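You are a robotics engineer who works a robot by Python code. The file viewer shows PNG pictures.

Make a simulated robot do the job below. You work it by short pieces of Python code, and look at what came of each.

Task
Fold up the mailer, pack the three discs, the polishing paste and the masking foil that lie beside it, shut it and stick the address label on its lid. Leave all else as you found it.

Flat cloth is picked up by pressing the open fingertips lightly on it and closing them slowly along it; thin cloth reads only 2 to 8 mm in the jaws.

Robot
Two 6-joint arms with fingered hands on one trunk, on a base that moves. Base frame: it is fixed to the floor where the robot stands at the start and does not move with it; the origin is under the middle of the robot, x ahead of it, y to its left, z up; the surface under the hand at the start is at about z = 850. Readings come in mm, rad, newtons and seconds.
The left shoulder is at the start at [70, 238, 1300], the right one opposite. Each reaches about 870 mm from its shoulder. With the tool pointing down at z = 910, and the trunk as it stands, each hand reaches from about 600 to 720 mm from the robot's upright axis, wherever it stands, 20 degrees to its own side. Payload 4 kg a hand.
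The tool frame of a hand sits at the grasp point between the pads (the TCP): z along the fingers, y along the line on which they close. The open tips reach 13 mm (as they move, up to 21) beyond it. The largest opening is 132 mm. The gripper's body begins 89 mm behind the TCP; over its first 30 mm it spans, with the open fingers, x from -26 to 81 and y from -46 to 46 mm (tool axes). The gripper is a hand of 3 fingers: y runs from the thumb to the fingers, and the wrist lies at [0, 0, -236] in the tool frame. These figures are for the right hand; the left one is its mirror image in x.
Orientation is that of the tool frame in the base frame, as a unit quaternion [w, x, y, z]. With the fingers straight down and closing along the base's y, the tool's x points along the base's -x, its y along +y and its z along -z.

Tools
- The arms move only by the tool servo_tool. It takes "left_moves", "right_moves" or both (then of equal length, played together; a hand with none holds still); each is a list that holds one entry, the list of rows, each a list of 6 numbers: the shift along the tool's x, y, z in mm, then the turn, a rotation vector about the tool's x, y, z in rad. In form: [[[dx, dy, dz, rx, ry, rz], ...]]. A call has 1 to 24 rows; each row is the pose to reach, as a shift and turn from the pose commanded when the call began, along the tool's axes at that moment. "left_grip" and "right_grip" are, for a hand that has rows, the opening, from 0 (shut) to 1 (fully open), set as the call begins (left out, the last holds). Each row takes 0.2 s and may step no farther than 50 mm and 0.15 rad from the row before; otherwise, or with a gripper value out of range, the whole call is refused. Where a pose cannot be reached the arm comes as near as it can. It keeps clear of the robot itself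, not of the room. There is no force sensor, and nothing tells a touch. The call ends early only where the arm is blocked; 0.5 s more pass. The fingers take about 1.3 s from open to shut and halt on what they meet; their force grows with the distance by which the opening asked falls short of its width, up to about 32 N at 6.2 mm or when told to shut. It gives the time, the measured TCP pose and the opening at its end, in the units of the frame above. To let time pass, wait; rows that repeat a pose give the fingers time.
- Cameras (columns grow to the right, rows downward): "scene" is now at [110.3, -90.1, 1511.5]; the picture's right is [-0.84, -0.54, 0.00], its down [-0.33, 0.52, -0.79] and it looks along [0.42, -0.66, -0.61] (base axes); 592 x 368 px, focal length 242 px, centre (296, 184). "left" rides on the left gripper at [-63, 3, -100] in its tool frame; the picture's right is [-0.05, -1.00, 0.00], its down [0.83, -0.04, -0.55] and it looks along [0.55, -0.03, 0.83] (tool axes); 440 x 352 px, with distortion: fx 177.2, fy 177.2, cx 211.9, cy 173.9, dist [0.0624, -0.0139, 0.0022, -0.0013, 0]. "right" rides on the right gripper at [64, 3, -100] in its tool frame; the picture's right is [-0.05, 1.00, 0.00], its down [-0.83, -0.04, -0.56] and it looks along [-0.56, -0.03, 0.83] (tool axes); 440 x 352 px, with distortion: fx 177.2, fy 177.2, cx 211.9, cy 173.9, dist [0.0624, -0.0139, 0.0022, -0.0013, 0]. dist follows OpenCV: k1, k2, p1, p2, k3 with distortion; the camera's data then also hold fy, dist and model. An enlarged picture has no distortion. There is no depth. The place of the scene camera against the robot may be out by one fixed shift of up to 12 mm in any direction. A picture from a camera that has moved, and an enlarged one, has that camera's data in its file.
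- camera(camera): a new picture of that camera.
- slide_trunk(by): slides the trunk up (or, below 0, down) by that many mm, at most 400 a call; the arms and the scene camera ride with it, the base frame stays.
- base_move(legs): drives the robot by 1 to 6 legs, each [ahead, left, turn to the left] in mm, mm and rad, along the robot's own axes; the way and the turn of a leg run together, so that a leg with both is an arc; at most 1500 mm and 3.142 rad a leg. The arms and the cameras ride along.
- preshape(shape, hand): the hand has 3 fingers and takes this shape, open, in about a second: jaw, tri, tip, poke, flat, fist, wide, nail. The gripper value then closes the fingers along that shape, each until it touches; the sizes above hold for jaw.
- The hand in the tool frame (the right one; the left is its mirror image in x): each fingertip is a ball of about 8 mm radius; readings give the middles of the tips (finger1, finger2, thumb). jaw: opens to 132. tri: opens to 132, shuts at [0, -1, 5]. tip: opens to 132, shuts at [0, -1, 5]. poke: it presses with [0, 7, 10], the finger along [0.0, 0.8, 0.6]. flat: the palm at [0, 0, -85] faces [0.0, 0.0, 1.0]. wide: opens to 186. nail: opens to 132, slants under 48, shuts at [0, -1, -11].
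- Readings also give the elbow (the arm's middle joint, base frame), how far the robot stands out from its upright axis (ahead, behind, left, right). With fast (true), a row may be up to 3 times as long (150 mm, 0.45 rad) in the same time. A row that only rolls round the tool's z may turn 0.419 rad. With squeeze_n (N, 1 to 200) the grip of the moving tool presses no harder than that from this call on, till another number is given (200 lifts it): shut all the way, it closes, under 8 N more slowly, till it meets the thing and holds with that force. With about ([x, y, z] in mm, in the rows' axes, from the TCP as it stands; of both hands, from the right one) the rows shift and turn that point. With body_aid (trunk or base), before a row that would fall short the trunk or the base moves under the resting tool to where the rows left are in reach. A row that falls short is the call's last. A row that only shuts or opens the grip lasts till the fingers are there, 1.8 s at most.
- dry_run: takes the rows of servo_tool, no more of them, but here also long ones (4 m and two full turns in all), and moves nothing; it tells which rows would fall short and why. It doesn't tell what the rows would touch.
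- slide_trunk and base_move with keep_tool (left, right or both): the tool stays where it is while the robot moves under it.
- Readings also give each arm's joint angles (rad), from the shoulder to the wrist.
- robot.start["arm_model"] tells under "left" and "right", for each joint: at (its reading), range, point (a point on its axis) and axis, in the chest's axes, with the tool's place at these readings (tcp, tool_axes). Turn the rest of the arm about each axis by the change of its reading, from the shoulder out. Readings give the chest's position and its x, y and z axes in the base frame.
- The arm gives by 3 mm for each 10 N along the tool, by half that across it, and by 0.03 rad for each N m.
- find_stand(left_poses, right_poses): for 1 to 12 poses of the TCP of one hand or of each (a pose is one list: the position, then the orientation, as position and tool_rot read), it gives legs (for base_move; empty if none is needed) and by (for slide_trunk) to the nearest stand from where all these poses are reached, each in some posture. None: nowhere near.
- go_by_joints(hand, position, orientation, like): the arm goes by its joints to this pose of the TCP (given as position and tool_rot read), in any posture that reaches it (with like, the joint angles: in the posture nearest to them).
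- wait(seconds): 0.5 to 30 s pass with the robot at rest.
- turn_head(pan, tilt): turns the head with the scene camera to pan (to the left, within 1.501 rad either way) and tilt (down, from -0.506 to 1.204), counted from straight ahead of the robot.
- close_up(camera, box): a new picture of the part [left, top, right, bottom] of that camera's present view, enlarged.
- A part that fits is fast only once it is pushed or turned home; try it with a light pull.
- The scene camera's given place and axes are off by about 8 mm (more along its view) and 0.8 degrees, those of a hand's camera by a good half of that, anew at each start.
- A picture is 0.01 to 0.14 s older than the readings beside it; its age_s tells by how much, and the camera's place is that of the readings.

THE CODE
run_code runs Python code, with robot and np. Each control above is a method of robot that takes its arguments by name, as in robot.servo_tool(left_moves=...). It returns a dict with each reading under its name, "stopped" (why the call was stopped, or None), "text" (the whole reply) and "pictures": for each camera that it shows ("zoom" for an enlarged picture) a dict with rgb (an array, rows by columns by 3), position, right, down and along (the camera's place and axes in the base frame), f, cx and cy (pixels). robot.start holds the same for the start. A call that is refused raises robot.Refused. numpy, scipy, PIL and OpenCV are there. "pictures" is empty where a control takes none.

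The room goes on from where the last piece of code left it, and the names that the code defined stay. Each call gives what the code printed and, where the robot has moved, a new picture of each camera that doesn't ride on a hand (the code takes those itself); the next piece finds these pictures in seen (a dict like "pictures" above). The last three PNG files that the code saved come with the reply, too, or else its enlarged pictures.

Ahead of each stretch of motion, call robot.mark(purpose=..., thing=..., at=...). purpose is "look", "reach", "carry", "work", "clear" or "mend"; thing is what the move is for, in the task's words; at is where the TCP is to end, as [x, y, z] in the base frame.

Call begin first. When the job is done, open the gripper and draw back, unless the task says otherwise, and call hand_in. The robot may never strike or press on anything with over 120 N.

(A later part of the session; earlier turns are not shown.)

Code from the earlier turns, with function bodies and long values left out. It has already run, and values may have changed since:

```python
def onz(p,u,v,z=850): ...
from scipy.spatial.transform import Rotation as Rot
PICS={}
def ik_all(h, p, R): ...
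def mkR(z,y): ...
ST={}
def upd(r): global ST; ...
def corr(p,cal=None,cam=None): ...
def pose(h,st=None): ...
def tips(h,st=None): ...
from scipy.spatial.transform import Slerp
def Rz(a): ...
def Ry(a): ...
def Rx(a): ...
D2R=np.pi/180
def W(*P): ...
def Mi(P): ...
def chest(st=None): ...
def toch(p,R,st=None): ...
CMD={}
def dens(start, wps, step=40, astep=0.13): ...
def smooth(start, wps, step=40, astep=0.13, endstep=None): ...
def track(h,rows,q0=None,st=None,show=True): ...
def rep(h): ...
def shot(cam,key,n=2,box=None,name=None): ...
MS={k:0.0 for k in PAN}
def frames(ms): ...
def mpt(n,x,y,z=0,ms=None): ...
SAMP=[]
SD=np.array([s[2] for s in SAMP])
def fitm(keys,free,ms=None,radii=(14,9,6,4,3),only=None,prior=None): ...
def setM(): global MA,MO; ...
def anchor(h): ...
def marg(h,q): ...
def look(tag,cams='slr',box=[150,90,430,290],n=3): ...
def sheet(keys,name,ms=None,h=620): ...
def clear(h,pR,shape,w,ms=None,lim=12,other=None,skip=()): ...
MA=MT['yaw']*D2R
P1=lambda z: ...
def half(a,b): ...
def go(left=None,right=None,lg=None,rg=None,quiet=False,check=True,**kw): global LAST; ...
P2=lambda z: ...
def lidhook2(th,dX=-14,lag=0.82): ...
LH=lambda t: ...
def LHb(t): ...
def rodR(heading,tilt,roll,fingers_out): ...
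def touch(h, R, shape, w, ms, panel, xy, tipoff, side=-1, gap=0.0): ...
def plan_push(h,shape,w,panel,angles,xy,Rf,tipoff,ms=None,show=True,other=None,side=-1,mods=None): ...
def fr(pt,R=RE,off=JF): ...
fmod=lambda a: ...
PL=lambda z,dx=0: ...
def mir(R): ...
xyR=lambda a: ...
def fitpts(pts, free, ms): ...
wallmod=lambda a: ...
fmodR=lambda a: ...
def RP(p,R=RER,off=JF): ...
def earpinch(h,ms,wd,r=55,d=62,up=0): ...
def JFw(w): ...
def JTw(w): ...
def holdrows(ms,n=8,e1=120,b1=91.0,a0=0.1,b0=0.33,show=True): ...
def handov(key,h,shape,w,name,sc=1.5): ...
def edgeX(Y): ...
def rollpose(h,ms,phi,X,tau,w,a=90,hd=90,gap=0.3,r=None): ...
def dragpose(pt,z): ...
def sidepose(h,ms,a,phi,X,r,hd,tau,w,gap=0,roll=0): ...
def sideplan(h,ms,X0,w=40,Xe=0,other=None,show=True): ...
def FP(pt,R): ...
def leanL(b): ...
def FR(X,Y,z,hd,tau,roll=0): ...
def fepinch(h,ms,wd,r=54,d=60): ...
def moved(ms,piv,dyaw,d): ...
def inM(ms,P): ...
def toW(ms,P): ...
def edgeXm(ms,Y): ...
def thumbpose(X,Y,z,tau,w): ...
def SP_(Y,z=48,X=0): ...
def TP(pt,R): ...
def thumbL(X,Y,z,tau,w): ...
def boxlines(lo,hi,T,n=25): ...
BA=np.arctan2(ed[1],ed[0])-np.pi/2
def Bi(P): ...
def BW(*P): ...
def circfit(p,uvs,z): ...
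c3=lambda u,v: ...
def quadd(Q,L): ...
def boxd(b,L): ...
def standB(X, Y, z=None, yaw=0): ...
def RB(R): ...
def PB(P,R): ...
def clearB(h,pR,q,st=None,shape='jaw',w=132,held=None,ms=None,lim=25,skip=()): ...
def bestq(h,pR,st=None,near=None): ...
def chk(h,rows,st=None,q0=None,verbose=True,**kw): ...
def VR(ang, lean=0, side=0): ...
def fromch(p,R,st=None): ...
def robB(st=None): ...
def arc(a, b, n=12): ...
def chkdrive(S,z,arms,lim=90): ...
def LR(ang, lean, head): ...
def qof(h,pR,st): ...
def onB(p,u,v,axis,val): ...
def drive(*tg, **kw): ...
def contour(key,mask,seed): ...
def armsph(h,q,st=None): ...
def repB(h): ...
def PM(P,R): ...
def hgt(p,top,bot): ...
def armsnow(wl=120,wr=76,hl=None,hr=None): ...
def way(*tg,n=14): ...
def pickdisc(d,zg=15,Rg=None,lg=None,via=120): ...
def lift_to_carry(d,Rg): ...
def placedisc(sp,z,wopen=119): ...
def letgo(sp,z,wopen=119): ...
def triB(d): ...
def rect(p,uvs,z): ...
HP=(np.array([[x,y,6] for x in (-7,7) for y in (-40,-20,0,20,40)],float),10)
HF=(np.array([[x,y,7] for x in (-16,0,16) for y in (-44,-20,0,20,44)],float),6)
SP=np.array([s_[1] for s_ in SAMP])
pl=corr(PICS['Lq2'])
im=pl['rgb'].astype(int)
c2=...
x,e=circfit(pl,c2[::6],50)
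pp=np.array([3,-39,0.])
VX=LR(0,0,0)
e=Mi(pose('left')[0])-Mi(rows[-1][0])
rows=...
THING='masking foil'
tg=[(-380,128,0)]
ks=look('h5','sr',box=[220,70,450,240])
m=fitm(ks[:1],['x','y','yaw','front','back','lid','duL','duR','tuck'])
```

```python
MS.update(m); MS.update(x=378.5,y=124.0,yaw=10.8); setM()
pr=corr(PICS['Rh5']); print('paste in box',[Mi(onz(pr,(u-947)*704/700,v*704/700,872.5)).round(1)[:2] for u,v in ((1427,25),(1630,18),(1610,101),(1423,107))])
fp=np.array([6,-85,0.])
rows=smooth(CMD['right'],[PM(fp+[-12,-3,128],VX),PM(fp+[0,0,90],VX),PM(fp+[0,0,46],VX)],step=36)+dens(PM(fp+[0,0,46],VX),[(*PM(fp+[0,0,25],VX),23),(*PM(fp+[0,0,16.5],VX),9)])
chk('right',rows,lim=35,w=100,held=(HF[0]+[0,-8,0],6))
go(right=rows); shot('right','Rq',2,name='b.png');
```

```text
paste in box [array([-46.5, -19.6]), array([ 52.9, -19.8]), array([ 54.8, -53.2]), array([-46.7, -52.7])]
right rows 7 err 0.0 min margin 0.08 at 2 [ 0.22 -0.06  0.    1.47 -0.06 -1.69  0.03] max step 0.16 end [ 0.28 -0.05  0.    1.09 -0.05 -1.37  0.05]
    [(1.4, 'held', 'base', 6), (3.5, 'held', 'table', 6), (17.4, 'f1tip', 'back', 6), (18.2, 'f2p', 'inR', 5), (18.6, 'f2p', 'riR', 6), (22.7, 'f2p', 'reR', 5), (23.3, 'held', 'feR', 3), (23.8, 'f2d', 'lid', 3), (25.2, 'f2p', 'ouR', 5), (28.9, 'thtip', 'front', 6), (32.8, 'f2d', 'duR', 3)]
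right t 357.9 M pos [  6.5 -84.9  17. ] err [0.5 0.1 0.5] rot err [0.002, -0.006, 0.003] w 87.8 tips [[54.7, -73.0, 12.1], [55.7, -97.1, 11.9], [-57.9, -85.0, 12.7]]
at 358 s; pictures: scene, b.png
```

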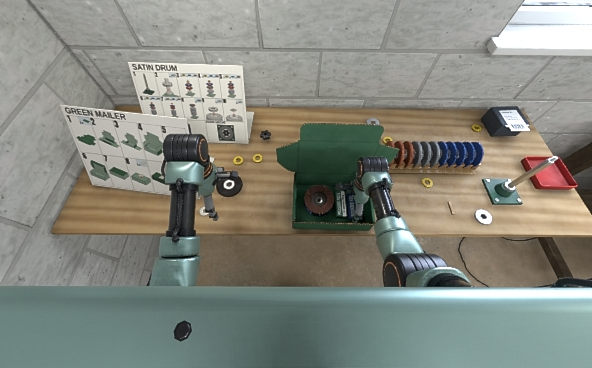

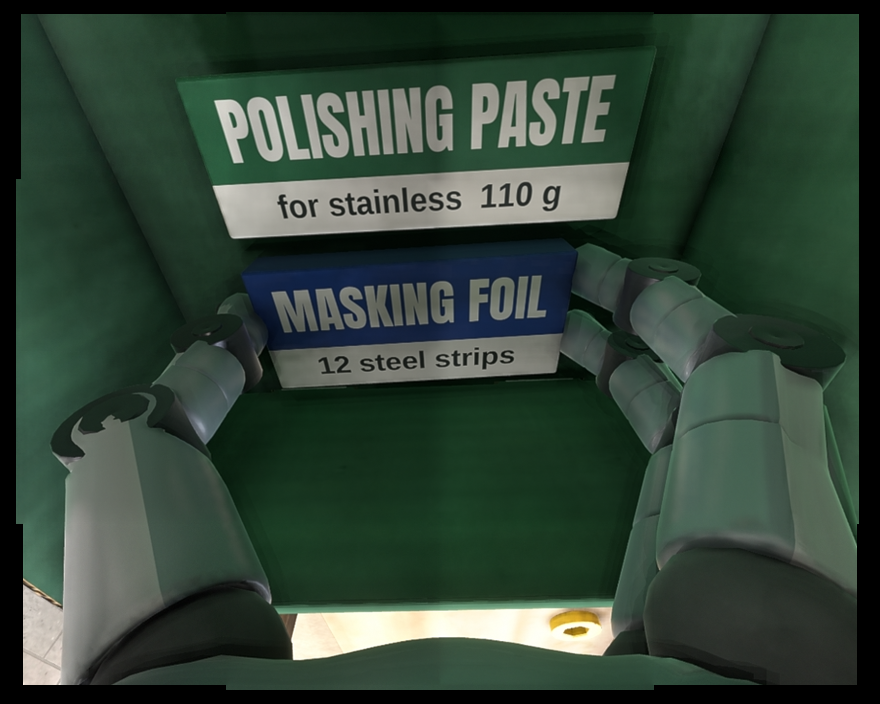

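```python
def flapgrip(h,ms,s=112,t=50,beta=35,psi=0,back=0.0):
    sg=1 if h=='left' else -1; Rf,tf=frames(ms)['duL' if sg>0 else 'duR']
    S_=np.array([1.,0,0]); T_=np.array([0,sg,0.]); N_=np.array([0,0,1.])
    out=np.cos(beta*D2R)*S_+np.sin(beta*D2R)*T_
    z=-(np.cos(psi*D2R)*out-np.sin(psi*D2R)*N_)          # psi: wrist leans to the flap's outer face
    R=mkR(z,-N_); c=np.array([168.5+s,sg*(123+t),-0.5])+out*back
    return Rf@(c-R@np.array([0,0,4.0]))+tf,Rf@R
def standM(X,Y,z=None):
    b=Bi(W(X,Y,0)); return standB(b[0],b[1],z,(MA-BA)/D2R)
def lidms(phi,dl,dr=None,tu=None,ms=None):
    m=dict(ms or MS); m['lid']=phi+90-m['back']; m['duL']=dl; m['duR']=dl if dr is None else dr
    if tu is not None: m['tuck']=tu
    return m
print({k:round(MS[k],1) for k in ('back','lid','duL','duR','tuck')})
path=[(-1.5,5,0),(-3,25,3),(-4,50,8),(-4,75,16),(-3,95,21),(10,96,21),(25,95,21),(42,93,21)]
for X,z in ((-484,1493),(-484,1400),(-530,1400),(-440,1493)):
  for beta in (25,35):
    st=standM(X,0,z); print('stand',X,z,'beta',beta)
    for phi,d,psi in path:
        m=lidms(phi,d); pR=flapgrip('right',m,beta=beta,psi=psi); s=[q for q in ik_all('right',*toch(*pR,st)) if abs(q[1])<1.57 and q[5]<0]
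        if not s: print('  none'); continue
        q=s[0]; c=[x for x in clearB('right',pR,q,st,w=3,ms=m,lim=15) if x[2]!='duR']
        if d in (5,50,95,93): print('  ',phi,d,'%.2f'%marg('right',q),q.round(2),c[:3])
```

```text
{'back': np.float64(85.0), 'lid': np.float64(3.4), 'duL': np.float64(9.2), 'duR': np.float64(0.1), 'tuck': np.float64(3.1)}
stand -484 1493 beta 25
   -1.5 5 0.22 [ 0.55  0.08  0.    1.17  0.51 -1.72  0.13] []
   -4 50 0.17 [ 0.33  0.03  0.    1.53  0.42 -1.67  0.93] []
   -3 95 0.00 [ 0.13 -0.14  0.    1.76  0.2  -1.49  1.6 ] []
   25 95 -0.02 [-0.32 -0.16  0.    1.89  0.41 -0.75  1.2 ] []
   42 93 0.03 [-0.41 -0.11  0.    1.67  1.28 -0.36  0.25] []
stand -484 1493 beta 35
   -1.5 5 0.29 [ 0.55  0.15  0.    1.11  0.74 -1.66  0.08] []
   -4 50 0.24 [ 0.23  0.1   0.    1.6   0.59 -1.51  0.9 ] []
   -3 95 -0.02 [ 0.01 -0.16  0.    1.84  0.19 -1.29  1.51] []
   25 95 -0.02 [-0.38 -0.16  0.    1.82  0.63 -0.51  0.92] []
   42 93 0.04 [-0.39 -0.1   0.    1.52  2.05 -0.4  -0.57] []
stand -484 1400 beta 25
   -1.5 5 0.06 [ 0.62  0.09  0.    1.37  0.55 -1.94  0.26] []
   -4 50 0.09 [ 0.43  0.03  0.    1.7   0.45 -1.91  1.04] []
   -3 95 -0.03 [ 0.23 -0.17  0.    1.94  0.17 -1.76  1.66] []
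   25 95 -0.09 [-0.31 -0.23  0.    2.17  0.28 -1.04  1.28] []
   42 93 -0.02 [-0.49 -0.16  0.    2.02  0.76 -0.53  0.77] []
stand -484 1400 beta 35
   -1.5 5 0.15 [ 0.59  0.18  0.    1.33  0.8  -1.86  0.26] []
   -4 50 0.26 [ 0.32  0.12  0.    1.79  0.62 -1.74  1.05] []
   -3 95 -0.07 [ 0.1  -0.21  0.    2.04  0.13 -1.58  1.55] []
   25 95 -0.10 [-0.4  -0.24  0.    2.13  0.41 -0.77  1.1 ] []
   42 93 -0.01 [-0.5  -0.15  0.    1.91  1.32 -0.39  0.17] []
stand -530 1400 beta 25
   -1.5 5 0.16 [ 0.78  0.08  0.    1.09  0.51 -1.84  0.19] []
   -4 50 0.17 [ 0.56  0.03  0.    1.48  0.43 -1.84  1.  ] []
   -3 95 0.01 [ 0.36 -0.13  0.    1.76  0.2  -1.7   1.67] []
   25 95 -0.05 [-0.16 -0.19  0.    2.04  0.27 -1.04  1.35] []
   42 93 -0.00 [-0.34 -0.14  0.    1.92  0.68 -0.55  0.87] []
stand -530 1400 beta 35
   -1.5 5 0.22 [ 0.76  0.15  0.    1.05  0.74 -1.78  0.16] []
   -4 50 0.24 [ 0.45  0.1   0.    1.59  0.59 -1.69  1.  ] []
   -3 95 -0.02 [ 0.24 -0.16  0.    1.87  0.16 -1.53  1.58] []
   25 95 -0.06 [-0.25 -0.2   0.    2.01  0.37 -0.79  1.18] []
   42 93 0.01 [-0.36 -0.13  0.    1.82  1.2  -0.38  0.31] []
stand -440 1493 beta 25
   -1.5 5 0.22 [ 0.4   0.1   0.    1.41  0.54 -1.79  0.18] []
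   -4 50 0.17 [ 0.2   0.03  0.    1.71  0.42 -1.72  0.96] []
   -3 95 -0.02 [-0.01 -0.16  0.    1.91  0.18 -1.51  1.58] []
   25 95 -0.04 [-0.46 -0.18  0.    1.98  0.44 -0.73  1.13] []
   42 93 0.03 [-0.53 -0.11  0.    1.74  1.41 -0.36  0.11] []
stand -440 1493 beta 35
   -1.5 5 0.30 [ 0.39  0.18  0.    1.35  0.79 -1.71  0.15] []
   -4 50 0.26 [ 0.09  0.12  0.    1.77  0.61 -1.53  0.94] []
   -3 95 -0.05 [-0.13 -0.19  0.    1.98  0.18 -1.3   1.47] []
   25 95 -0.03 [-0.51 -0.17  0.    1.91  0.72 -0.49  0.81] []
   42 93 0.04 [-0.51 -0.1   0.    1.59  2.13 -0.43 -0.66] []
at 358 s; pictures: none, as the robot has not moved
```

```python
def SR_(tilt,roll=0,yaw=0):
    # left hand from the left side: tilt from vertical, roll about the box's Y (0: camera to the robot), yaw about Z
    return Rz(MA)@Rz(yaw*D2R)@Ry(-roll*D2R)@Rx(-tilt*D2R)@VR(-90)
print(Rz(-MA)@SR_(55), Rz(-MA)@SR_(70,46))
TIP=np.array([0,0,4.5])
path=[(-1.5,9,0,0),(-3,25,20,2),(-4,45,42,5),(-4,62,60,9),(-4,80,78,13),(-3,95,95,16),(6,96,96,17),(15,96,96,18),(24,95,95,18),(33,94,94,18),(42,92,92,18)]
ql=qr=None
for phi,dl,dr,psi in path:
    m=lidms(phi,dl,dr); pR=flapgrip('right',m,beta=35,psi=psi)
    pL,nm,d=touch('left',SR_(58),'jaw',0,m,'duL',(168.5+108,123+47),TIP)
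    out=[]
    for h,P,w in (('right',pR,3),('left',pL,0)):
        s=[q for q in ik_all(h,*toch(*P)) if abs(q[1])<1.57 and q[5]<0]; q=s[0]
        out.append(('%.2f'%marg(h,q),q.round(2).tolist(),[x for x in clearB(h,P,q,w=w,ms=m,lim=14) if x[2][:2]!='du'][:2]))
    print(phi,dl,out[0],'\n      ',nm,Mi(pL[0]).round(0),out[1])
print('tuck')
for tu in (4,25,45,65,85,95):
    m=lidms(42,91,92,tu); pR=flapgrip('right',m,beta=35,psi=18)
    pL,nm,d=touch('left',SR_(72,42+tu*0.8),'jaw',0,m,'tuck',(344+48,92),TIP)
    q=[q for q in ik_all('left',*toch(*pL)) if abs(q[1])<1.57 and q[5]<0][0]
    print(tu,nm,Mi(pL[0]).round(0),'%.2f'%marg('left',q),q.round(2),[x for x in clearB('left',pL,q,w=0,ms=m,lim=20) if x[2]!='tuck'][:2],'R:',[x for x in clear('right',pR,'jaw',3,m,lim=25) if x[2]=='tuck'])
```

```text
[[ 1.    0.   -0.  ]
 [ 0.   -0.57 -0.82]
 [-0.    0.82 -0.57]] [[ 0.69 -0.68  0.25]
 [ 0.   -0.34 -0.94]
 [ 0.72  0.65 -0.24]]
-1.5 9 ('0.32', [0.69, 0.37, 0.0, 0.79, 0.87, -1.68, -0.21], []) 
       f1d [114. 177. 190.] ('0.24', [0.78, 0.01, 0.0, 0.49, 1.03, -1.44, -1.85], [])
-3 25 ('0.41', [0.46, 0.42, 0.0, 1.15, 0.97, -1.59, 0.24], []) 
       f1tip [101. 178. 190.] ('0.20', [0.68, 0.02, 0.0, 0.67, 1.03, -1.48, -1.78], [])
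-4 45 ('0.55', [0.27, 0.44, 0.0, 1.45, 0.95, -1.46, 0.7], []) 
       f1tip [ 84. 173. 191.] ('0.16', [0.58, 0.01, 0.0, 0.84, 1.02, -1.52, -1.71], [])
-4 62 ('0.57', [0.15, 0.43, 0.0, 1.62, 0.86, -1.37, 1.06], []) 
       f1tip [ 70. 163. 192.] ('0.13', [0.52, -0.01, 0.0, 0.95, 1.0, -1.53, -1.67], [])
-4 80 ('0.51', [0.06, 0.37, 0.0, 1.76, 0.69, -1.31, 1.39], []) 
       f1tip [ 60. 147. 193.] ('0.10', [0.47, -0.04, 0.0, 1.02, 0.98, -1.53, -1.64], [])
-3 95 ('0.38', [-0.01, 0.24, 0.0, 1.86, 0.44, -1.26, 1.67], []) 
       f2tip [ 55. 134. 192.] ('0.07', [0.45, -0.07, 0.0, 1.05, 0.95, -1.53, -1.62], [])
6 96 ('0.40', [-0.17, 0.26, 0.0, 1.93, 0.45, -0.99, 1.64], []) 
       f2tip [ 38. 133. 184.] ('0.07', [0.39, -0.07, 0.0, 1.12, 0.95, -1.53, -1.62], [])
15 96 ('0.41', [-0.31, 0.27, 0.0, 1.92, 0.52, -0.7, 1.53], []) 
       f2tip [ 23. 133. 174.] ('0.07', [0.34, -0.07, 0.0, 1.16, 0.95, -1.53, -1.63], [])
24 95 ('0.40', [-0.4, 0.26, 0.0, 1.84, 0.71, -0.42, 1.26], []) 
       f2tip [  9. 134. 161.] ('0.07', [0.3, -0.07, 0.0, 1.18, 0.95, -1.52, -1.65], [])
33 94 ('0.37', [-0.43, 0.23, 0.0, 1.71, 1.49, -0.23, 0.39], []) 
       f2tip [ -2. 134. 147.] ('0.07', [0.27, -0.07, 0.0, 1.17, 0.95, -1.5, -1.68], [])
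42 92 ('0.35', [-0.41, 0.21, 0.0, 1.52, 2.47, -0.37, -0.68], []) 
       f2tip [-11. 135. 131.] ('0.08', [0.25, -0.06, 0.0, 1.14, 0.96, -1.47, -1.72], [(13.2, 'f2m', 'lid')])
tuck
4 f1d [-40.  96. 261.] 0.01 [-0.05 -0.13  0.    1.67  1.2  -1.4  -2.29] [] R: []
25 f1tip [-57.  96. 250.] 0.01 [-0.13 -0.13  0.    1.67  1.3  -1.32 -2.67] [] R: []
45 f1tip [-69.  96. 235.] -0.07 [-0.17 -0.12  0.    1.6   1.42 -1.28 -3.07] [] R: []
65 f1tip [-74.  96. 217.] 0.03 [-0.15 -0.11  0.    1.46  1.56 -1.28  2.79] [] R: []
85 f1tip [-73.  96. 198.] 0.05 [-0.08 -0.09  0.    1.25  1.69 -1.33  2.37] [] R: [(9.6, 'thp', 'tuck')]
95 f1tip [-70.  96. 189.] 0.05 [-0.03 -0.09  0.    1.13  1.74 -1.37  2.16] [] R: [(2.0, 'thm', 'tuck')]
at 358 s; pictures: none, as the robot has not moved
```

```python
for s_ in (98,112):
  for beta in (20,26,32):
    for psi in (16,22):
        qs=[]
        for phi,d in ((24,95),(32,94),(40,92)):
            m=lidms(phi,d); pR=flapgrip('right',m,s=s_,t=51,beta=beta,psi=psi); q=[q for q in ik_all('right',*toch(*pR)) if abs(q[1])<1.57 and q[5]<0][0]; qs.append(q[4:6].round(2).tolist())
        cl=[min([x[:2] for x in clear('right',pR,'jaw',3,lidms(40,91,92,tu),lim=99) if x[2]=='tuck']) for tu in (60,75,90)]
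        print(s_,beta,psi,qs,cl,[x for x in clear('right',pR,'jaw',3,m,lim=22) if x[2] not in('tuck','duR')][:2])
def SR_(tilt,roll=0,yaw=0): return Rz(MA)@Rz(yaw*D2R)@Ry(-roll*D2R)@Rx(-tilt*D2R)@VR(90)
for tu in (4,25,45,65,85,95):
    m=lidms(40,91,92,tu)
    pL,nm,d=touch('left',SR_(80,40+tu*0.85),'jaw',0,m,'tuck',(344+48,96),TIP)
    q=[q for q in ik_all('left',*toch(*pL)) if abs(q[1])<1.57 and q[5]<0][0]
    print(tu,nm,Mi(pL[0]).round(0),'%.2f'%marg('left',q),q.round(2),[x for x in clearB('left',pL,q,w=0,ms=m,lim=20) if x[2]!='tuck'][:2])
for phi,tu in ((50,105),(60,105),(68,104),(73,102)):
    m=lidms(phi,91,91,tu)
    pL,nm,d=touch('left',SR_(80,min(phi+tu-15,150)),'jaw',0,m,'tuck',(344+42,96),TIP)
    q=[q for q in ik_all('left',*toch(*pL)) if abs(q[1])<1.57 and q[5]<0][0]
    print(phi,tu,nm,Mi(pL[0]).round(0),'tip',Mi(mpt('tuck',417,0,ms=m)).round(0),'%.2f'%marg('left',q),q.round(2),[x for x in clearB('left',pL,q,w=0,ms=m,lim=20) if x[2]!='tuck'][:3])
```

```text
98 20 16 [[0.5, -0.79], [0.61, -0.55], [0.96, -0.33]] [(9.3, 'palm'), (5.2, 'thp'), (-5.2, 'thp')] [(18.9, 'f2tip', 'riR'), (19.6, 'f2tip', 'inR')]
98 20 22 [[0.73, -0.76], [0.9, -0.54], [1.3, -0.39]] [(16.8, 'palm'), (8.0, 'thp'), (-2.8, 'thp')] [(18.4, 'f2tip', 'riR'), (19.1, 'f2tip', 'inR')]
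98 26 16 [[0.52, -0.64], [0.73, -0.39], [1.46, -0.24]] [(19.5, 'palm'), (13.9, 'palm'), (2.3, 'thp')] [(18.6, 'f2tip', 'riR'), (19.3, 'f2tip', 'ouR')]
98 26 22 [[0.79, -0.61], [1.08, -0.42], [1.71, -0.35]] [(25.5, 'palm'), (16.9, 'thp'), (4.7, 'thp')] [(18.2, 'f2tip', 'riR'), (18.9, 'f2tip', 'inR')]
98 32 16 [[0.58, -0.48], [1.04, -0.26], [2.14, -0.26]] [(25.4, 'cam'), (22.5, 'palm'), (10.3, 'thp')] [(18.5, 'f2tip', 'riR'), (19.1, 'f2tip', 'ouR')]
98 32 22 [[0.9, -0.48], [1.42, -0.33], [2.14, -0.38]] [(33.8, 'cam'), (25.6, 'thp'), (11.9, 'thp')] [(18.2, 'f2tip', 'riR'), (18.9, 'f2tip', 'inR')]
112 20 16 [[0.49, -0.82], [0.58, -0.56], [0.9, -0.34]] [(11.1, 'palm'), (-1.1, 'thp'), (-10.2, 'thp')] []
112 20 22 [[0.72, -0.77], [0.87, -0.55], [1.25, -0.39]] [(15.0, 'thp'), (1.2, 'thp'), (-9.4, 'thp')] []
112 26 16 [[0.5, -0.66], [0.68, -0.41], [1.37, -0.24]] [(19.6, 'palm'), (7.2, 'thp'), (-4.2, 'thp')] []
112 26 22 [[0.76, -0.63], [1.03, -0.42], [1.66, -0.33]] [(24.1, 'thp'), (9.1, 'thp'), (-3.0, 'thp')] []
112 32 16 [[0.55, -0.5], [0.95, -0.27], [2.09, -0.24]] [(28.9, 'palm'), (15.3, 'thp'), (2.8, 'thp')] []
112 32 22 [[0.85, -0.49], [1.35, -0.32], [2.11, -0.36]] [(32.9, 'thp'), (16.9, 'thp'), (3.3, 'thm')] []
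4 f2d [-33. 100. 265.] 0.06 [ 0.05 -0.08  0.    1.51  1.36 -1.47  0.82] [(18.6, 'f2m', 'lid')]
25 f2d [-50. 100. 256.] 0.06 [-0.02 -0.08  0.    1.53  1.41 -1.43  0.45] [(19.2, 'f2m', 'lid')]
45 f2d [-62. 100. 243.] 0.06 [-0.05 -0.08  0.    1.49  1.47 -1.41  0.07] [(19.8, 'f2m', 'lid')]
65 f2d [-70. 100. 226.] 0.07 [-0.05 -0.07  0.    1.39  1.55 -1.41 -0.32] []
85 f2d [-71. 100. 207.] 0.07 [-0.01 -0.07  0.    1.25  1.61 -1.44 -0.73] [(18.1, 'f2m', 'duL')]
95 f2d [-69. 100. 198.] 0.08 [ 0.03 -0.06  0.    1.15  1.64 -1.46 -0.93] [(14.1, 'f2m', 'duL')]
50 105 f2d [-80. 100. 165.] tip [-68.  -0. 126.] 0.08 [ 0.12 -0.06  0.    0.87  1.69 -1.53 -1.45] [(8.4, 'f2m', 'duL'), (16.7, 'f2m', 'lid')]
60 105 f2d [-92. 100. 133.] tip [-74.   0.  97.] 0.09 [ 0.25 -0.05  0.    0.53  1.7  -1.59 -1.83] [(8.4, 'f2m', 'duL'), (14.6, 'thm', 'front'), (14.9, 'thm', 'ouL')]
Traceback (most recent call last):
  File "code237", line 18, in <module>
    q=[q for q in ik_all('left',*toch(*pL)) if abs(q[1])<1.57 and q[5]<0][0]
      ~~~~~~~~~~~~~~~~~~~~~~~~~~~~~~~~~~~~~~~~~~~~~~~~~~~~~~~~~~~~~~~~~~~^^^
IndexError: list index out of range
at 358 s; pictures: none, as the robot has not moved
```

```python
def SR_(tilt,roll=0,yaw=0): return Rz(MA)@Rz(yaw*D2R)@Ry(-roll*D2R)@Rx(-tilt*D2R)@VR(90)
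def show(h,P,st,m,w,skip=(),lim=16,tag=''):
    s=[q for q in ik_all(h,*toch(*P,st)) if abs(q[1])<1.57 and q[5]<0]
    if not s: print(tag,h,'NONE'); return
    q=s[0]; print(tag,h[0],Mi(P[0]).round(0),'%.2f'%marg(h,q),q.round(2),[x for x in clearB(h,P,q,st,w=w,ms=m,lim=lim) if x[2] not in skip][:3])
print(Mi(chest()[0]))
stl=standM(-484,55,1400)
path=[(-1.5,9,0,0),(-4,45,42,4),(-4,80,78,10),(-3,95,95,15),(15,96,96,17),(28,95,95,18),(40,92,92,18)]
for phi,dl,dr,psi in path:
    m=lidms(phi,dl,dr); show('right',flapgrip('right',m,s=102,t=51,beta=32,psi=psi),stl,m,3,('duR',),tag=str(phi))
for phi,dl,dr,psi in path:
    m=lidms(phi,dl,dr); pL,nm,d=touch('left',SR_(55,0,0),'jaw',0,m,'duL',(168.5+108,123+47),TIP); show('left',pL,stl,m,0,('duL',),tag=nm)
for phi,tu,tilt,roll,yaw in ((40,4,62,30,0),(40,25,62,42,0),(40,45,62,54,0),(40,65,62,64,0),(40,85,62,72,0),(50,100,62,78,0),(60,102,62,82,0),(67,101,62,85,0),(72,99,62,85,0)):
    m=lidms(phi,91,91,tu); pL,nm,d=touch('left',SR_(tilt-(phi-40)*0.35,roll,yaw),'jaw',0,m,'tuck',(344+44,90),TIP); show('left',pL,stl,m,0,('tuck',),tag='%d %d %s'%(phi,tu,nm))
```

```text
[-486.08  115.43  642.9 ]
-1.5 r [ 100. -176.  185.] 0.12 [ 0.66  0.26  0.    1.18  0.8  -1.89  0.08] []
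-4 r [  69. -163.  187.] 0.27 [ 0.35  0.28  0.    1.69  0.75 -1.74  0.91] []
-4 r [  53. -135.  188.] 0.23 [ 0.2   0.09  0.    1.96  0.37 -1.69  1.46] []
-3 r [  49. -120.  188.] 0.09 [ 0.13 -0.05  0.    2.02  0.17 -1.64  1.64] []
15 r [  19. -119.  168.] 0.11 [-0.22 -0.03  0.    2.17  0.25 -1.12  1.52] []
28 r [   1. -120.  148.] 0.15 [-0.41  0.01  0.    2.11  0.44 -0.68  1.31] []
40 r [ -11. -123.  126.] 0.19 [-0.48  0.05  0.    1.96  0.98 -0.35  0.7 ] []
f2tip l [114. 177. 190.] 0.30 [ 0.65  0.15  0.    1.04  1.09 -1.7   1.63] []
f2tip l [ 84. 173. 191.] 0.28 [ 0.53  0.16  0.    1.23  1.11 -1.73  1.7 ] []
f2tip l [ 60. 147. 193.] 0.25 [ 0.45  0.11  0.    1.38  1.08 -1.74  1.77] []
f1tip l [ 55. 133. 193.] 0.22 [ 0.43  0.08  0.    1.41  1.05 -1.74  1.79] []
f1tip l [ 23. 133. 174.] 0.23 [ 0.31  0.09  0.    1.52  1.06 -1.73  1.79] []
f1tip l [  4. 133. 155.] 0.23 [ 0.25  0.09  0.    1.55  1.06 -1.7   1.76] []
f1tip l [ -9. 135. 134.] 0.24 [ 0.2   0.1   0.    1.55  1.06 -1.67  1.72] [(15.3, 'thm', 'lid')]
40 4 f2d l [-30.  94. 265.] 0.18 [ 0.04  0.04  0.    2.05  1.12 -1.55  1.57] []
40 25 f2d l [-47.  94. 257.] 0.18 [-0.1   0.04  0.    2.12  1.13 -1.42  1.33] []
40 45 f2d l [-59.  94. 244.] 0.18 [-0.22  0.04  0.    2.13  1.19 -1.28  1.04] []
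40 65 f2d l [-67.  94. 228.] 0.18 [-0.29  0.04  0.    2.09  1.28 -1.18  0.75] []
40 85 f2d l [-68.  94. 209.] 0.18 [-0.32  0.04  0.    2.01  1.38 -1.11  0.48] []
50 100 f2d l [-79.  94. 165.] 0.14 [-0.4   0.    0.    1.89  1.49 -1.03  0.16] [(15.6, 'f2m', 'duL')]
60 102 f2d l [-87.  94. 131.] 0.11 [-0.43 -0.03  0.    1.79  1.6  -0.97 -0.09] [(14.5, 'f2m', 'duL')]
67 101 f2d l [-91.  94. 109.] 0.10 [-0.44 -0.04  0.    1.69  1.7  -0.94 -0.28] [(3.8, 'f2m', 'riL'), (4.5, 'f2m', 'ouL'), (4.6, 'f2m', 'inL')]
72 99 f2d l [-93.  93.  93.] 0.09 [-0.44 -0.05  0.    1.64  1.74 -0.92 -0.36] [(-8.6, 'f2m', 'ouL'), (-8.1, 'f2m', 'front'), (-7.7, 'f2m', 'feL')]
at 358 s; pictures: none, as the robot has not moved
```

```python
def TR(el,az,nang):
    # left hand: wrist direction (elevation, azimuth from the left towards the robot); camera side along the normal at nang (0: wall, 90: up, 180: robot)
    w=np.array([-np.sin(az*D2R)*np.cos(el*D2R),np.cos(az*D2R)*np.cos(el*D2R),np.sin(el*D2R)]); n=np.array([np.cos(nang*D2R),0,np.sin(nang*D2R)])
    z=-w; x=-(n-z*(n@z)); x/=np.linalg.norm(x); return Rz(MA)@np.array([x,np.cross(z,x),z]).T
print(np.abs(TR(35,0,0)-SR_(55)).max())
TK=((40,4,28,0,40),(40,25,28,5,62),(40,45,27,11,84),(40,65,26,17,104),(40,85,25,23,124),(50,100,25,30,146),(60,102,25,34,158),(67,101,25,36,165),(72,99,25,36,168),(75,98,25,36,170))
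for a_ in (44,38):
  for phi,tu,el,az,na in TK:
    m=lidms(phi,91,91,tu); pL,nm,d=touch('left',TR(el,az,na),'jaw',0,m,'tuck',(344+a_,88),TIP)
    if a_==44 or phi>60: show('left',pL,stl,m,0,('tuck',),tag='%d %d %s tip %s'%(phi,tu,nm,Mi(mpt('tuck',417,0,ms=m))[[0,2]].round(0)))
for phi in (40,55,72,90):
    m=lidms(phi,91,91,95); R=Rz(MA)@Rx(22*D2R)@Ry(-(5)*D2R)@VR(0)
    pR,nm,d=touch('right',R,'jaw',0,m,'lid',(168.5+135,-75),TIP); show('right',pR,stl,m,0,('lid',),lim=30,tag='%d %s'%(phi,nm))
```

```text
1.1102230246251565e-16
40 4 f2tip tip [-67. 267.] l [-31.  92. 263.] 0.16 [ 0.21  0.02  0.    1.87  1.16 -1.8   1.4 ] []
40 25 f2tip tip [-82. 245.] l [-47.  92. 254.] 0.16 [ 0.1   0.02  0.    1.98  1.12 -1.73  1.03] []
40 45 f2tip tip [-89. 220.] l [-59.  92. 241.] 0.16 [-0.02  0.02  0.    2.06  1.08 -1.62  0.63] []
40 65 f2tip tip [-86. 195.] l [-65.  92. 224.] 0.14 [-0.13  0.    0.    2.11  1.04 -1.51  0.23] []
40 85 f2tip tip [-76. 172.] l [-65.  92. 207.] 0.11 [-0.22 -0.03  0.    2.12  0.99 -1.39 -0.19] []
50 100 f2tip tip [-74. 129.] l [-78.  92. 166.] 0.04 [-0.36 -0.1   0.    2.1   0.93 -1.23 -0.76] []
60 102 f2tip tip [-78.  98.] l [-89.  91. 133.] 0.01 [-0.44 -0.13  0.    2.05  0.94 -1.11 -1.13] []
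67 101 f2tip tip [-80.  77.] l [-95.  91. 111.] -0.00 [-0.47 -0.14  0.    2.    0.96 -1.04 -1.36] [(15.4, 'thd', 'front')]
72 99 f2tip tip [-81.  62.] l [-99.  91.  95.] 0.01 [-0.48 -0.13  0.    1.95  0.99 -1.01 -1.47] [(3.8, 'thd', 'front')]
75 98 f2tip tip [-82.  53.] l [-100.   91.   86.] 0.01 [-0.47 -0.13  0.    1.92  1.01 -0.99 -1.53] [(-3.3, 'thtip', 'front'), (15.9, 'f2m', 'lid')]
67 101 f2tip tip [-80.  77.] l [-94.  91. 117.] -0.00 [-0.47 -0.14  0.    2.02  0.95 -1.05 -1.34] [(14.3, 'f2d', 'lid')]
72 99 f2tip tip [-81.  62.] l [-98.  91. 101.] 0.00 [-0.48 -0.14  0.    1.97  0.98 -1.02 -1.45] [(8.3, 'thd', 'front'), (13.7, 'f2d', 'lid')]
75 98 f2tip tip [-82.  53.] l [-99.  91.  92.] 0.01 [-0.48 -0.13  0.    1.94  1.   -1.   -1.52] [(1.0, 'thd', 'front'), (13.3, 'f2d', 'lid')]
40 thm r [ 23. -77. 198.] -0.04 [ 0.36 -0.06  0.    1.81  0.37 -2.04  0.23] [(0.6, 'thm', 'tuck'), (28.4, 'thm', 'duR')]
55 f2tip r [ -6. -77. 172.] -0.00 [ 0.25 -0.06  0.    1.88  0.36 -2.01  0.2 ] [(7.6, 'thm', 'tuck'), (29.2, 'f2d', 'duR')]
72 f2tip r [-28. -77. 139.] 0.07 [ 0.14 -0.06  0.    1.91  0.34 -1.93  0.16] [(18.3, 'thd', 'tuck'), (29.1, 'f2d', 'duR')]
90 f2tip r [-39. -77.  98.] 0.08 [ 0.07 -0.06  0.    1.86  0.33 -1.82  0.12] [(27.1, 'thd', 'tuck'), (28.7, 'f2d', 'duR')]
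at 358 s; pictures: none, as the robot has not moved
```

```python
stl=standM(-484,42,1400); GR=dict(s=102,t=51,beta=32)
def shiftpose(P,st):
    # where to go now so that the pose is P once the robot stands at st
    return fromch(*toch(*P,st))
m0=dict(MS)
preR=flapgrip('right',m0,psi=-12,back=72,**GR); preR=(preR[0]+Rz(MA)@[-55,-4,0],preR[1])
pL,nm,d=touch('left',TR(35,0,0),'jaw',0,m0,'duL',(168.5+108,123+47),TIP); preL=(pL[0]+Rz(MA)@[22,30,16],pL[1])
show('right',preR,stl,m0,40,lim=50); show('left',preL,stl,m0,0,lim=60)
rr=smooth(CMD['right'],[PM(fp+[0,0,55],VX),PM(fp+[-2,0,115],VX),PM((15,-105,215),Rx(12*D2R)@LR(0,7,0)),shiftpose(preR,stl)],step=42)
rl=smooth(CMD['left'],[shiftpose(preL,stl)],step=42,astep=0.145)
print(len(rr),len(rl)); chk('right',rr,lim=30,w=116); Q=chk('left',rl,lim=70,w=60)
```

```text
r [  46. -218.  246.] 0.21 [ 0.39  0.51  0.    1.73  1.09 -1.8   0.37] [(33.8, 'f1tip', 'duR')]
 l [136. 207. 206.] 0.28 [ 0.77  0.22  0.    0.86  1.12 -1.73  1.55] [(26.7, 'f2tip', 'duL'), (48.0, 'whouse', 'plac1')]
8 13
right rows 8 err 0.0 min margin 0.08 at 1 [ 0.23 -0.06  0.    1.42 -0.06 -1.65  0.03] max step 0.25 end [ 0.39  0.51  0.    1.73  1.09 -1.8   0.37]
    [(-8.2, 'f1tip', 'tuck', 6), (4.6, 'f2tip', 'lid', 5), (8.8, 'f2tip', 'duR', 5), (13.1, 'f1tip', 'back', 0), (19.3, 'f2m', 'inR', 0), (19.8, 'f2m', 'riR', 0), (22.1, 'thtip', 'front', 0), (23.9, 'f2m', 'reR', 0), (26.3, 'f2m', 'ouR', 0)]
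left rows 13 err 6.6 min margin 0.00 at 2 [ 0.33  0.06  0.    1.59  0.28 -2.01  0.42] max step 0.14 end [ 0.77  0.22  0.    0.86  1.12 -1.73  1.55]
    []
at 358 s; pictures: none, as the robot has not moved
```

```python
preR=flapgrip('right',m0,psi=-12,back=72,**GR); preR=(preR[0]+Rz(MA)@[-62,-4,0],preR[1])
r1=smooth(CMD['right'],[PM(fp+[0,0,55],VX),PM(fp+[-3,0,118],LR(0,2,0))],step=36)
r2=smooth(r1[-1],[PM((3,-108,215),Rx(14*D2R)@LR(0,8,0)),shiftpose(preR,stl)],step=30)
fl=shiftpose(preL,stl); a0=CMD['left']
Rm=Slerp([0,1],Rot.from_matrix([a0[1],fl[1]]))
rl=smooth(a0,[(a0[0]+(fl[0]-a0[0])*np.array([0.3,0.3,0.1]),Rz(MA)@Ry(-6*D2R)@Rz(-MA)@Rm(0.35).as_matrix()),(a0[0]+(fl[0]-a0[0])*np.array([0.7,0.7,0.5]),Rz(MA)@Ry(-4*D2R)@Rz(-MA)@Rm(0.72).as_matrix()),fl],step=42,astep=0.148)
print(len(r1),len(r2),len(rl)); Q=chk('right',r1,lim=30,w=116); chk('right',r2,q0=Q[-1],lim=40,w=100); Q=chk('left',rl,lim=70,w=60)
```

```text
3 8 13
right rows 3 err 0.0 min margin 0.07 at 2 [ 0.2  -0.07  0.    1.52 -0.07 -1.69  0.03] max step 0.15 end [ 0.2  -0.07  0.    1.52 -0.07 -1.69  0.03]
    [(12.4, 'f1tip', 'back', 0), (16.2, 'f2tip', 'lid', 1), (19.0, 'f2m', 'inR', 0), (19.5, 'f2m', 'riR', 0), (21.9, 'thtip', 'front', 0), (23.6, 'f2m', 'reR', 0), (26.0, 'f2m', 'ouR', 0), (27.2, 'f2tip', 'duR', 1)]
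right rows 8 err 0.0 min margin 0.13 at 0 [ 0.18 -0.01  0.    1.63  0.07 -1.75  0.04] max step 0.17 end [ 0.37  0.53  0.    1.76  1.11 -1.79  0.38]
    [(4.8, 'f1tip', 'tuck', 6), (25.4, 'f2tip', 'lid', 4), (26.5, 'f2tip', 'duR', 4)]
left rows 13 err 0.0 min margin 0.09 at 1 [ 0.2   0.05  0.    1.7   0.2  -1.91  0.29] max step 0.15 end [ 0.77  0.22  0.    0.86  1.12 -1.73  1.55]
    []
at 358 s; pictures: none, as the robot has not moved
```

```python
preR=(preR[0]+Rz(MA)@[-9,-4,0],preR[1])
r2=smooth(r1[-1],[PM((-4,-122,215),Rx(14*D2R)@LR(0,8,0)),shiftpose(preR,stl)],step=27)
chk('right',r2,q0=track('right',r1,show=False)[0][-1],lim=40,w=90)
robot.mark(purpose='clear',thing='masking foil',at=r1[-1][0].tolist())
go(right=[CMD['right']],rg=115/132,check=False,quiet=True)
go(rl[:3],r1,lg=0,quiet=True); shot('right','Rq2',2,name='c.png')
robot.mark(purpose='reach',thing="mailer's dust flaps",at=preR[0].tolist())
go(rl[3:],r2,rg=42/132,squeeze_n=14,quiet=True)
b=Bi(W(-484,42,0)); tg=[(b[0],b[1],(MA-BA)/D2R)]
chkdrive(way(*tg,n=6),1493,armsnow(wl=20,wr=45),lim=80)
drive(*tg)
r=upd(robot.slide_trunk(by=-93)); upd(robot.wait(seconds=0.5))
for h in ('left','right'): anchor(h); rep(h)
print(Mi(chest()[0]))
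ks=look('i0','slr',box=[190,70,420,250])
m=fitm(ks,['x','y','yaw','front','back','lid','duL','duR','tuck'])
sheet(ks,'a.png',m,h=620)
```

```text
right rows 9 err 0.0 min margin 0.14 at 0 [ 0.18  0.    0.    1.62  0.06 -1.74  0.04] max step 0.16 end [ 0.34  0.57  0.    1.79  1.15 -1.77  0.4 ]
    [(19.0, 'f1tip', 'tuck', 7), (35.3, 'f1tip', 'lid', 0), (37.5, 'f2tip', 'duR', 0)]
left [(62.6, 'f2tip', 'duL', 5), (73.1, 'thtip', 'tuck', 5)]
right [(36.5, 'f1tip', 'tuck', 0)]
legs [[0.3435, -70.5031, -0.0218]] t 365.7 stand [-378.6   53.4   -1.2] chest z 1493.4 []
left t 368.4 M pos [134.6 206.4 205.6] err [0. 0. 0.] rot err [0.0, 0.0, 0.0] w 0.0 tips [[146.7, 203.5, 202.2], [122.7, 203.2, 202.3], [134.1, 202.6, 208.2]]
right t 368.4 M pos [  28.7 -222.   243.3] err [0. 0. 0.] rot err [0.0, 0.0, 0.0] w 42.9 tips [[58.2, -212.2, 250.3], [57.8, -232.4, 237.9], [-0.3, -216.3, 235.9]]
[-484.41   42.52  550.2 ]
fit {'x': 379.8, 'y': 125.0, 'yaw': 10.5, 'front': 87.2, 'back': 85.6, 'lid': 2.7, 'duL': 8.5, 'duR': -1.1, 'tuck': 2.6} med 0.58
at 368 s; pictures: scene, c.png
```

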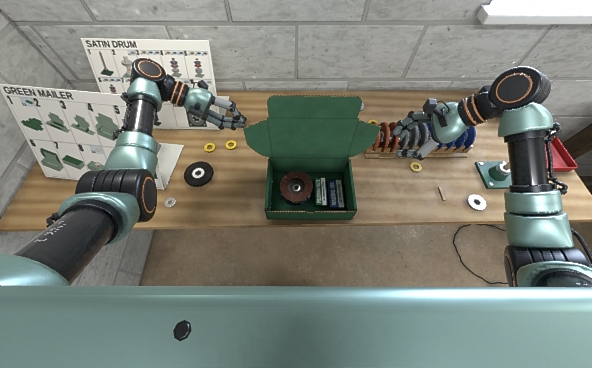

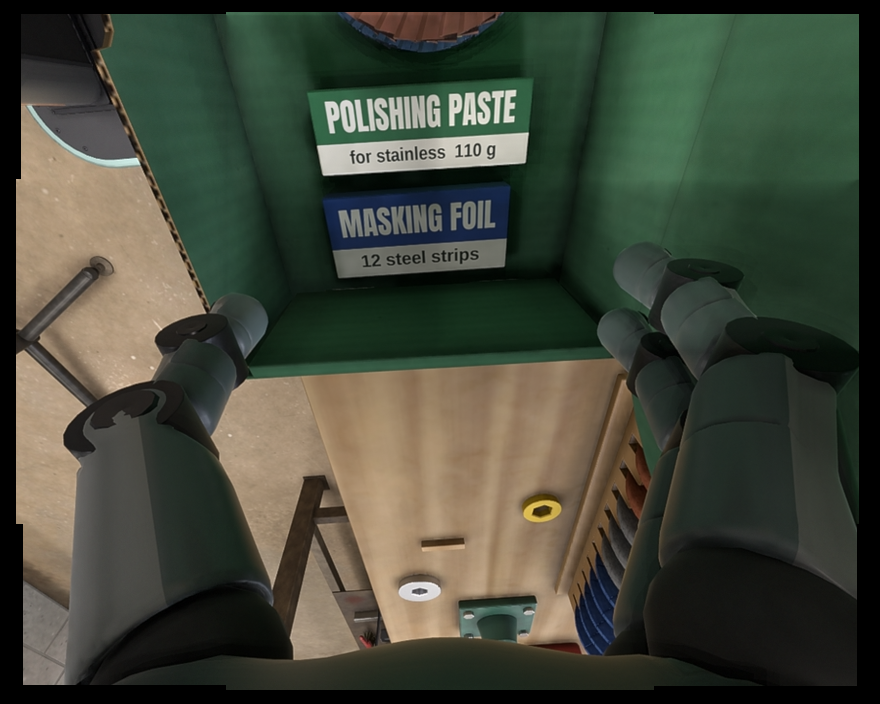

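View /workdir/runs/start0/a.png

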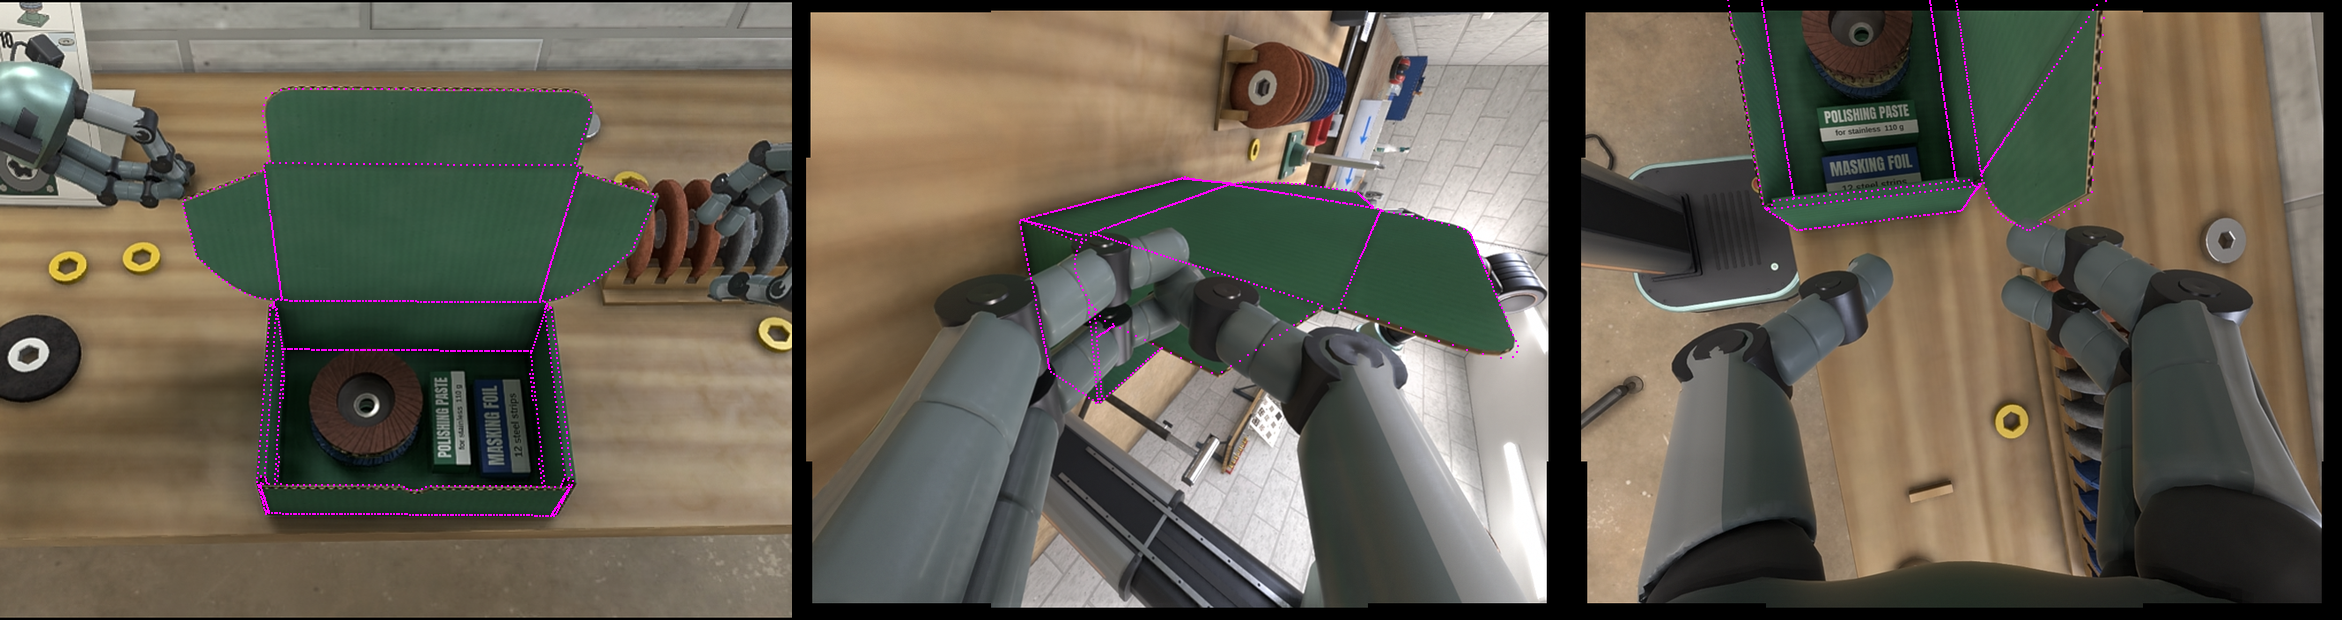

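```python
MS.update(m); setM(); m0=dict(MS)
g0=flapgrip('right',m0,psi=0,**GR)
v1=flapgrip('right',m0,psi=-4,back=64,**GR); v1=(v1[0]+Rz(MA)@[-14,-3,0],v1[1])
rr=smooth(CMD['right'],[v1,flapgrip('right',m0,psi=0,back=42,**GR),g0],step=24)
pL,nm,d=touch('left',TR(35,0,0),'jaw',0,m0,'duL',(168.5+108,123+47),TIP,gap=3)
rl=dens(CMD['left'],[pL],8)
chk('right',rr,lim=22,w=43); chk('left',rl,lim=22,w=0); print(len(rr),len(rl))
robot.mark(purpose='reach',thing="mailer's dust flaps",at=g0[0].tolist())
go(rl,rr)
ks=look('i1','slr',box=[190,70,420,250])
m=fitm(ks,['back','lid','duL','duR'])
sheet(ks,'a.png',m,h=620)
Rf_,tf_=frames(m)['duR']; print('tips in flap frame',((tips('right')-tf_)@Rf_).round(1).tolist())
```

```text
right rows 6 err 0.0 min margin 0.05 at 3 [ 0.71  0.29  0.    1.21  0.83 -1.96  0.11] max step 0.17 end [ 0.67  0.23  0.    1.17  0.77 -1.89  0.08]
    [(18.1, 'f1tip', 'duR', 2)]
left rows 5 err 0.0 min margin 0.28 at 0 [ 0.76  0.21  0.    0.88  1.12 -1.73  1.56] max step 0.03 end [ 0.68  0.17  0.    0.98  1.1  -1.71  1.59]
    [(3.0, 'f2tip', 'duL', 4)]
6 5
left t 370.7 M pos [115.4 176.5 190.2] err [-1.2 -0.4  0.5] rot err [-0.002, 0.004, 0.002] w 0.0 tips [[127.6, 173.6, 186.8], [103.6, 173.2, 186.9], [114.9, 172.6, 192.8]]
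right t 370.7 M pos [ 101.3 -174.9  184.3] err [ 0.8  1.2 -0.7] rot err [0.003, 0.001, 0.0] w 42.9 tips [[130.1, -161.2, 186.1], [130.2, -181.4, 173.7], [71.0, -173.1, 182.2]]
fit {'back': 85.3, 'lid': 3.1, 'duL': 6.8, 'duR': -0.5} med 0.50
tips in flap frame [[275.9, -161.5, -30.1], [263.6, -181.7, -30.4], [270.3, -172.9, 28.8]]
at 371 s; pictures: scene
```

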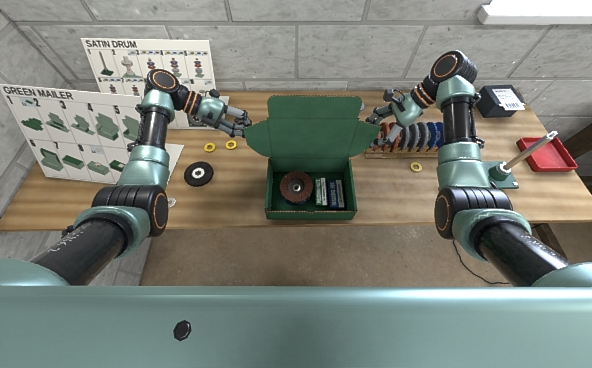

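View /workdir/runs/start0/a.png

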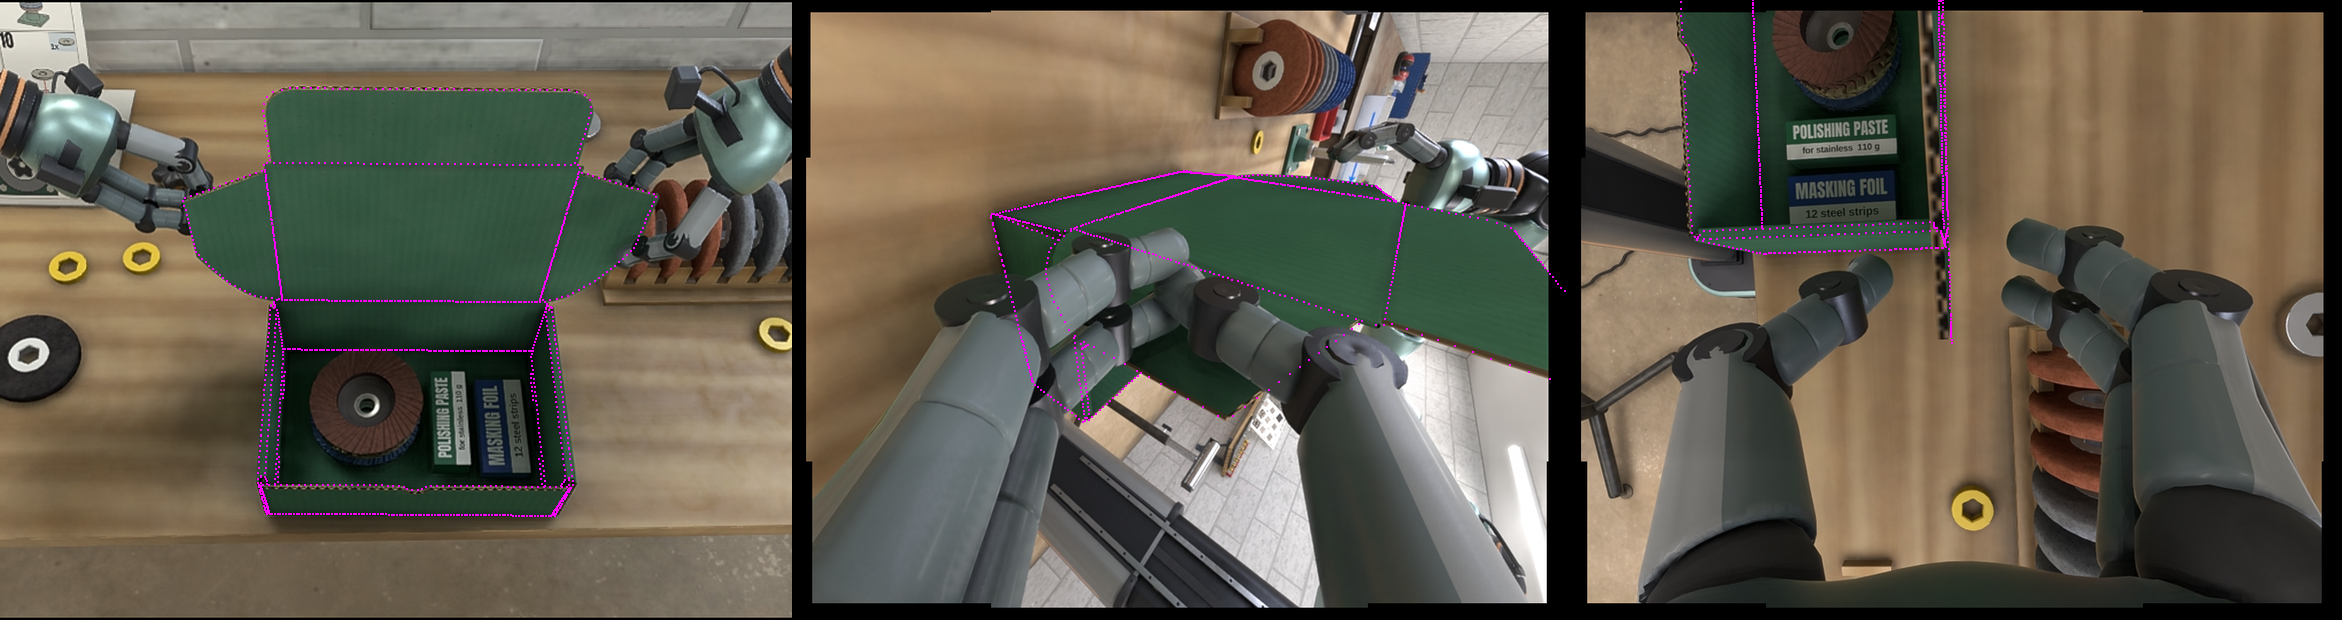

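```python
MS.update(m); m0=dict(MS)
robot.mark(purpose='work',thing="mailer's dust flaps",at=flapgrip('right',lidms(-3,96),psi=17,**GR)[0].tolist())
go(right=[CMD['right']],rg=0,squeeze_n=14,check=False)
phi0=MS['back']+MS['lid']-90
def Fstate(u):
    phi=phi0+(-3.2-phi0)*min(1,u*2.5); return lidms(phi,MS['duL']+(96-MS['duL'])*u,MS['duR']+(96-MS['duR'])*u,ms=m0),17*u**1.3
def Lflap(m,gap=0): return touch('left',TR(35,0,0),'jaw',0,m,'duL',(168.5+108,123+47),TIP,gap=gap)[0]
us=np.linspace(0,1,14)[1:]; MSs=[Fstate(u) for u in us]
rr=[flapgrip('right',m_,psi=ps,**GR) for m_,ps in MSs]; rl=[Lflap(m_) for m_,ps in MSs]
track('right',rr); track('left',rl)
if ST['right_width']<8:
    go(rl,rr)
    ks=look('i2','slr',box=[190,70,420,250])
    m=fitm(ks,['x','y','yaw','back','lid','duL','duR'],ms=MSs[-1][0])
    sheet(ks,'a.png',m,h=620)
    Rf_,tf_=frames(m)['duR']; print('tips in flap frame',((tips('right')-tf_)@Rf_).round(1).tolist())
```

```text
right t 373.0 M pos [ 101.4 -175.1  184.5] err [ 0.9  1.  -0.5] rot err [0.003, 0.001, 0.0] w 1.0 tips [[108.4, -162.4, 186.0], [108.3, -181.9, 172.8], [89.6, -173.6, 181.4]]
right rows 13 err 0.0 min margin 0.05 at 12 [ 0.13 -0.09  0.    2.02  0.16 -1.63  1.64] max step 0.16 end [ 0.13 -0.09  0.    2.02  0.16 -1.63  1.64]
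left rows 13 err 0.0 min margin 0.25 at 12 [ 0.44  0.11  0.    1.4   1.08 -1.74  1.78] max step 0.04 end [ 0.44  0.11  0.    1.4   1.08 -1.74  1.78]
left t 376.1 M pos [ 52.9 133.9 193.2] err [-1.8  1.   0.5] rot err [-0.002, 0.003, -0.0] w 0.0 tips [[65.0, 130.6, 189.9], [41.0, 130.6, 189.9], [52.6, 127.3, 196.5]]
right t 376.1 M pos [  47.6 -118.5  189.5] err [-1.9  0.6  1.8] rot err [-0.007, -0.001, 0.001] w 0.1 tips [[60.1, -122.3, 190.7], [39.8, -122.5, 177.2], [49.2, -108.2, 188.0]]
fit {'x': 374.3, 'y': 125.3, 'yaw': 10.0, 'back': 82.0, 'lid': 4.7, 'duL': 93.5, 'duR': 95.3} med 0.73
tips in flap frame [[278.0, -163.3, -3.7], [263.3, -182.8, -5.9], [274.7, -175.5, 9.2]]
at 377 s; pictures: scene
```

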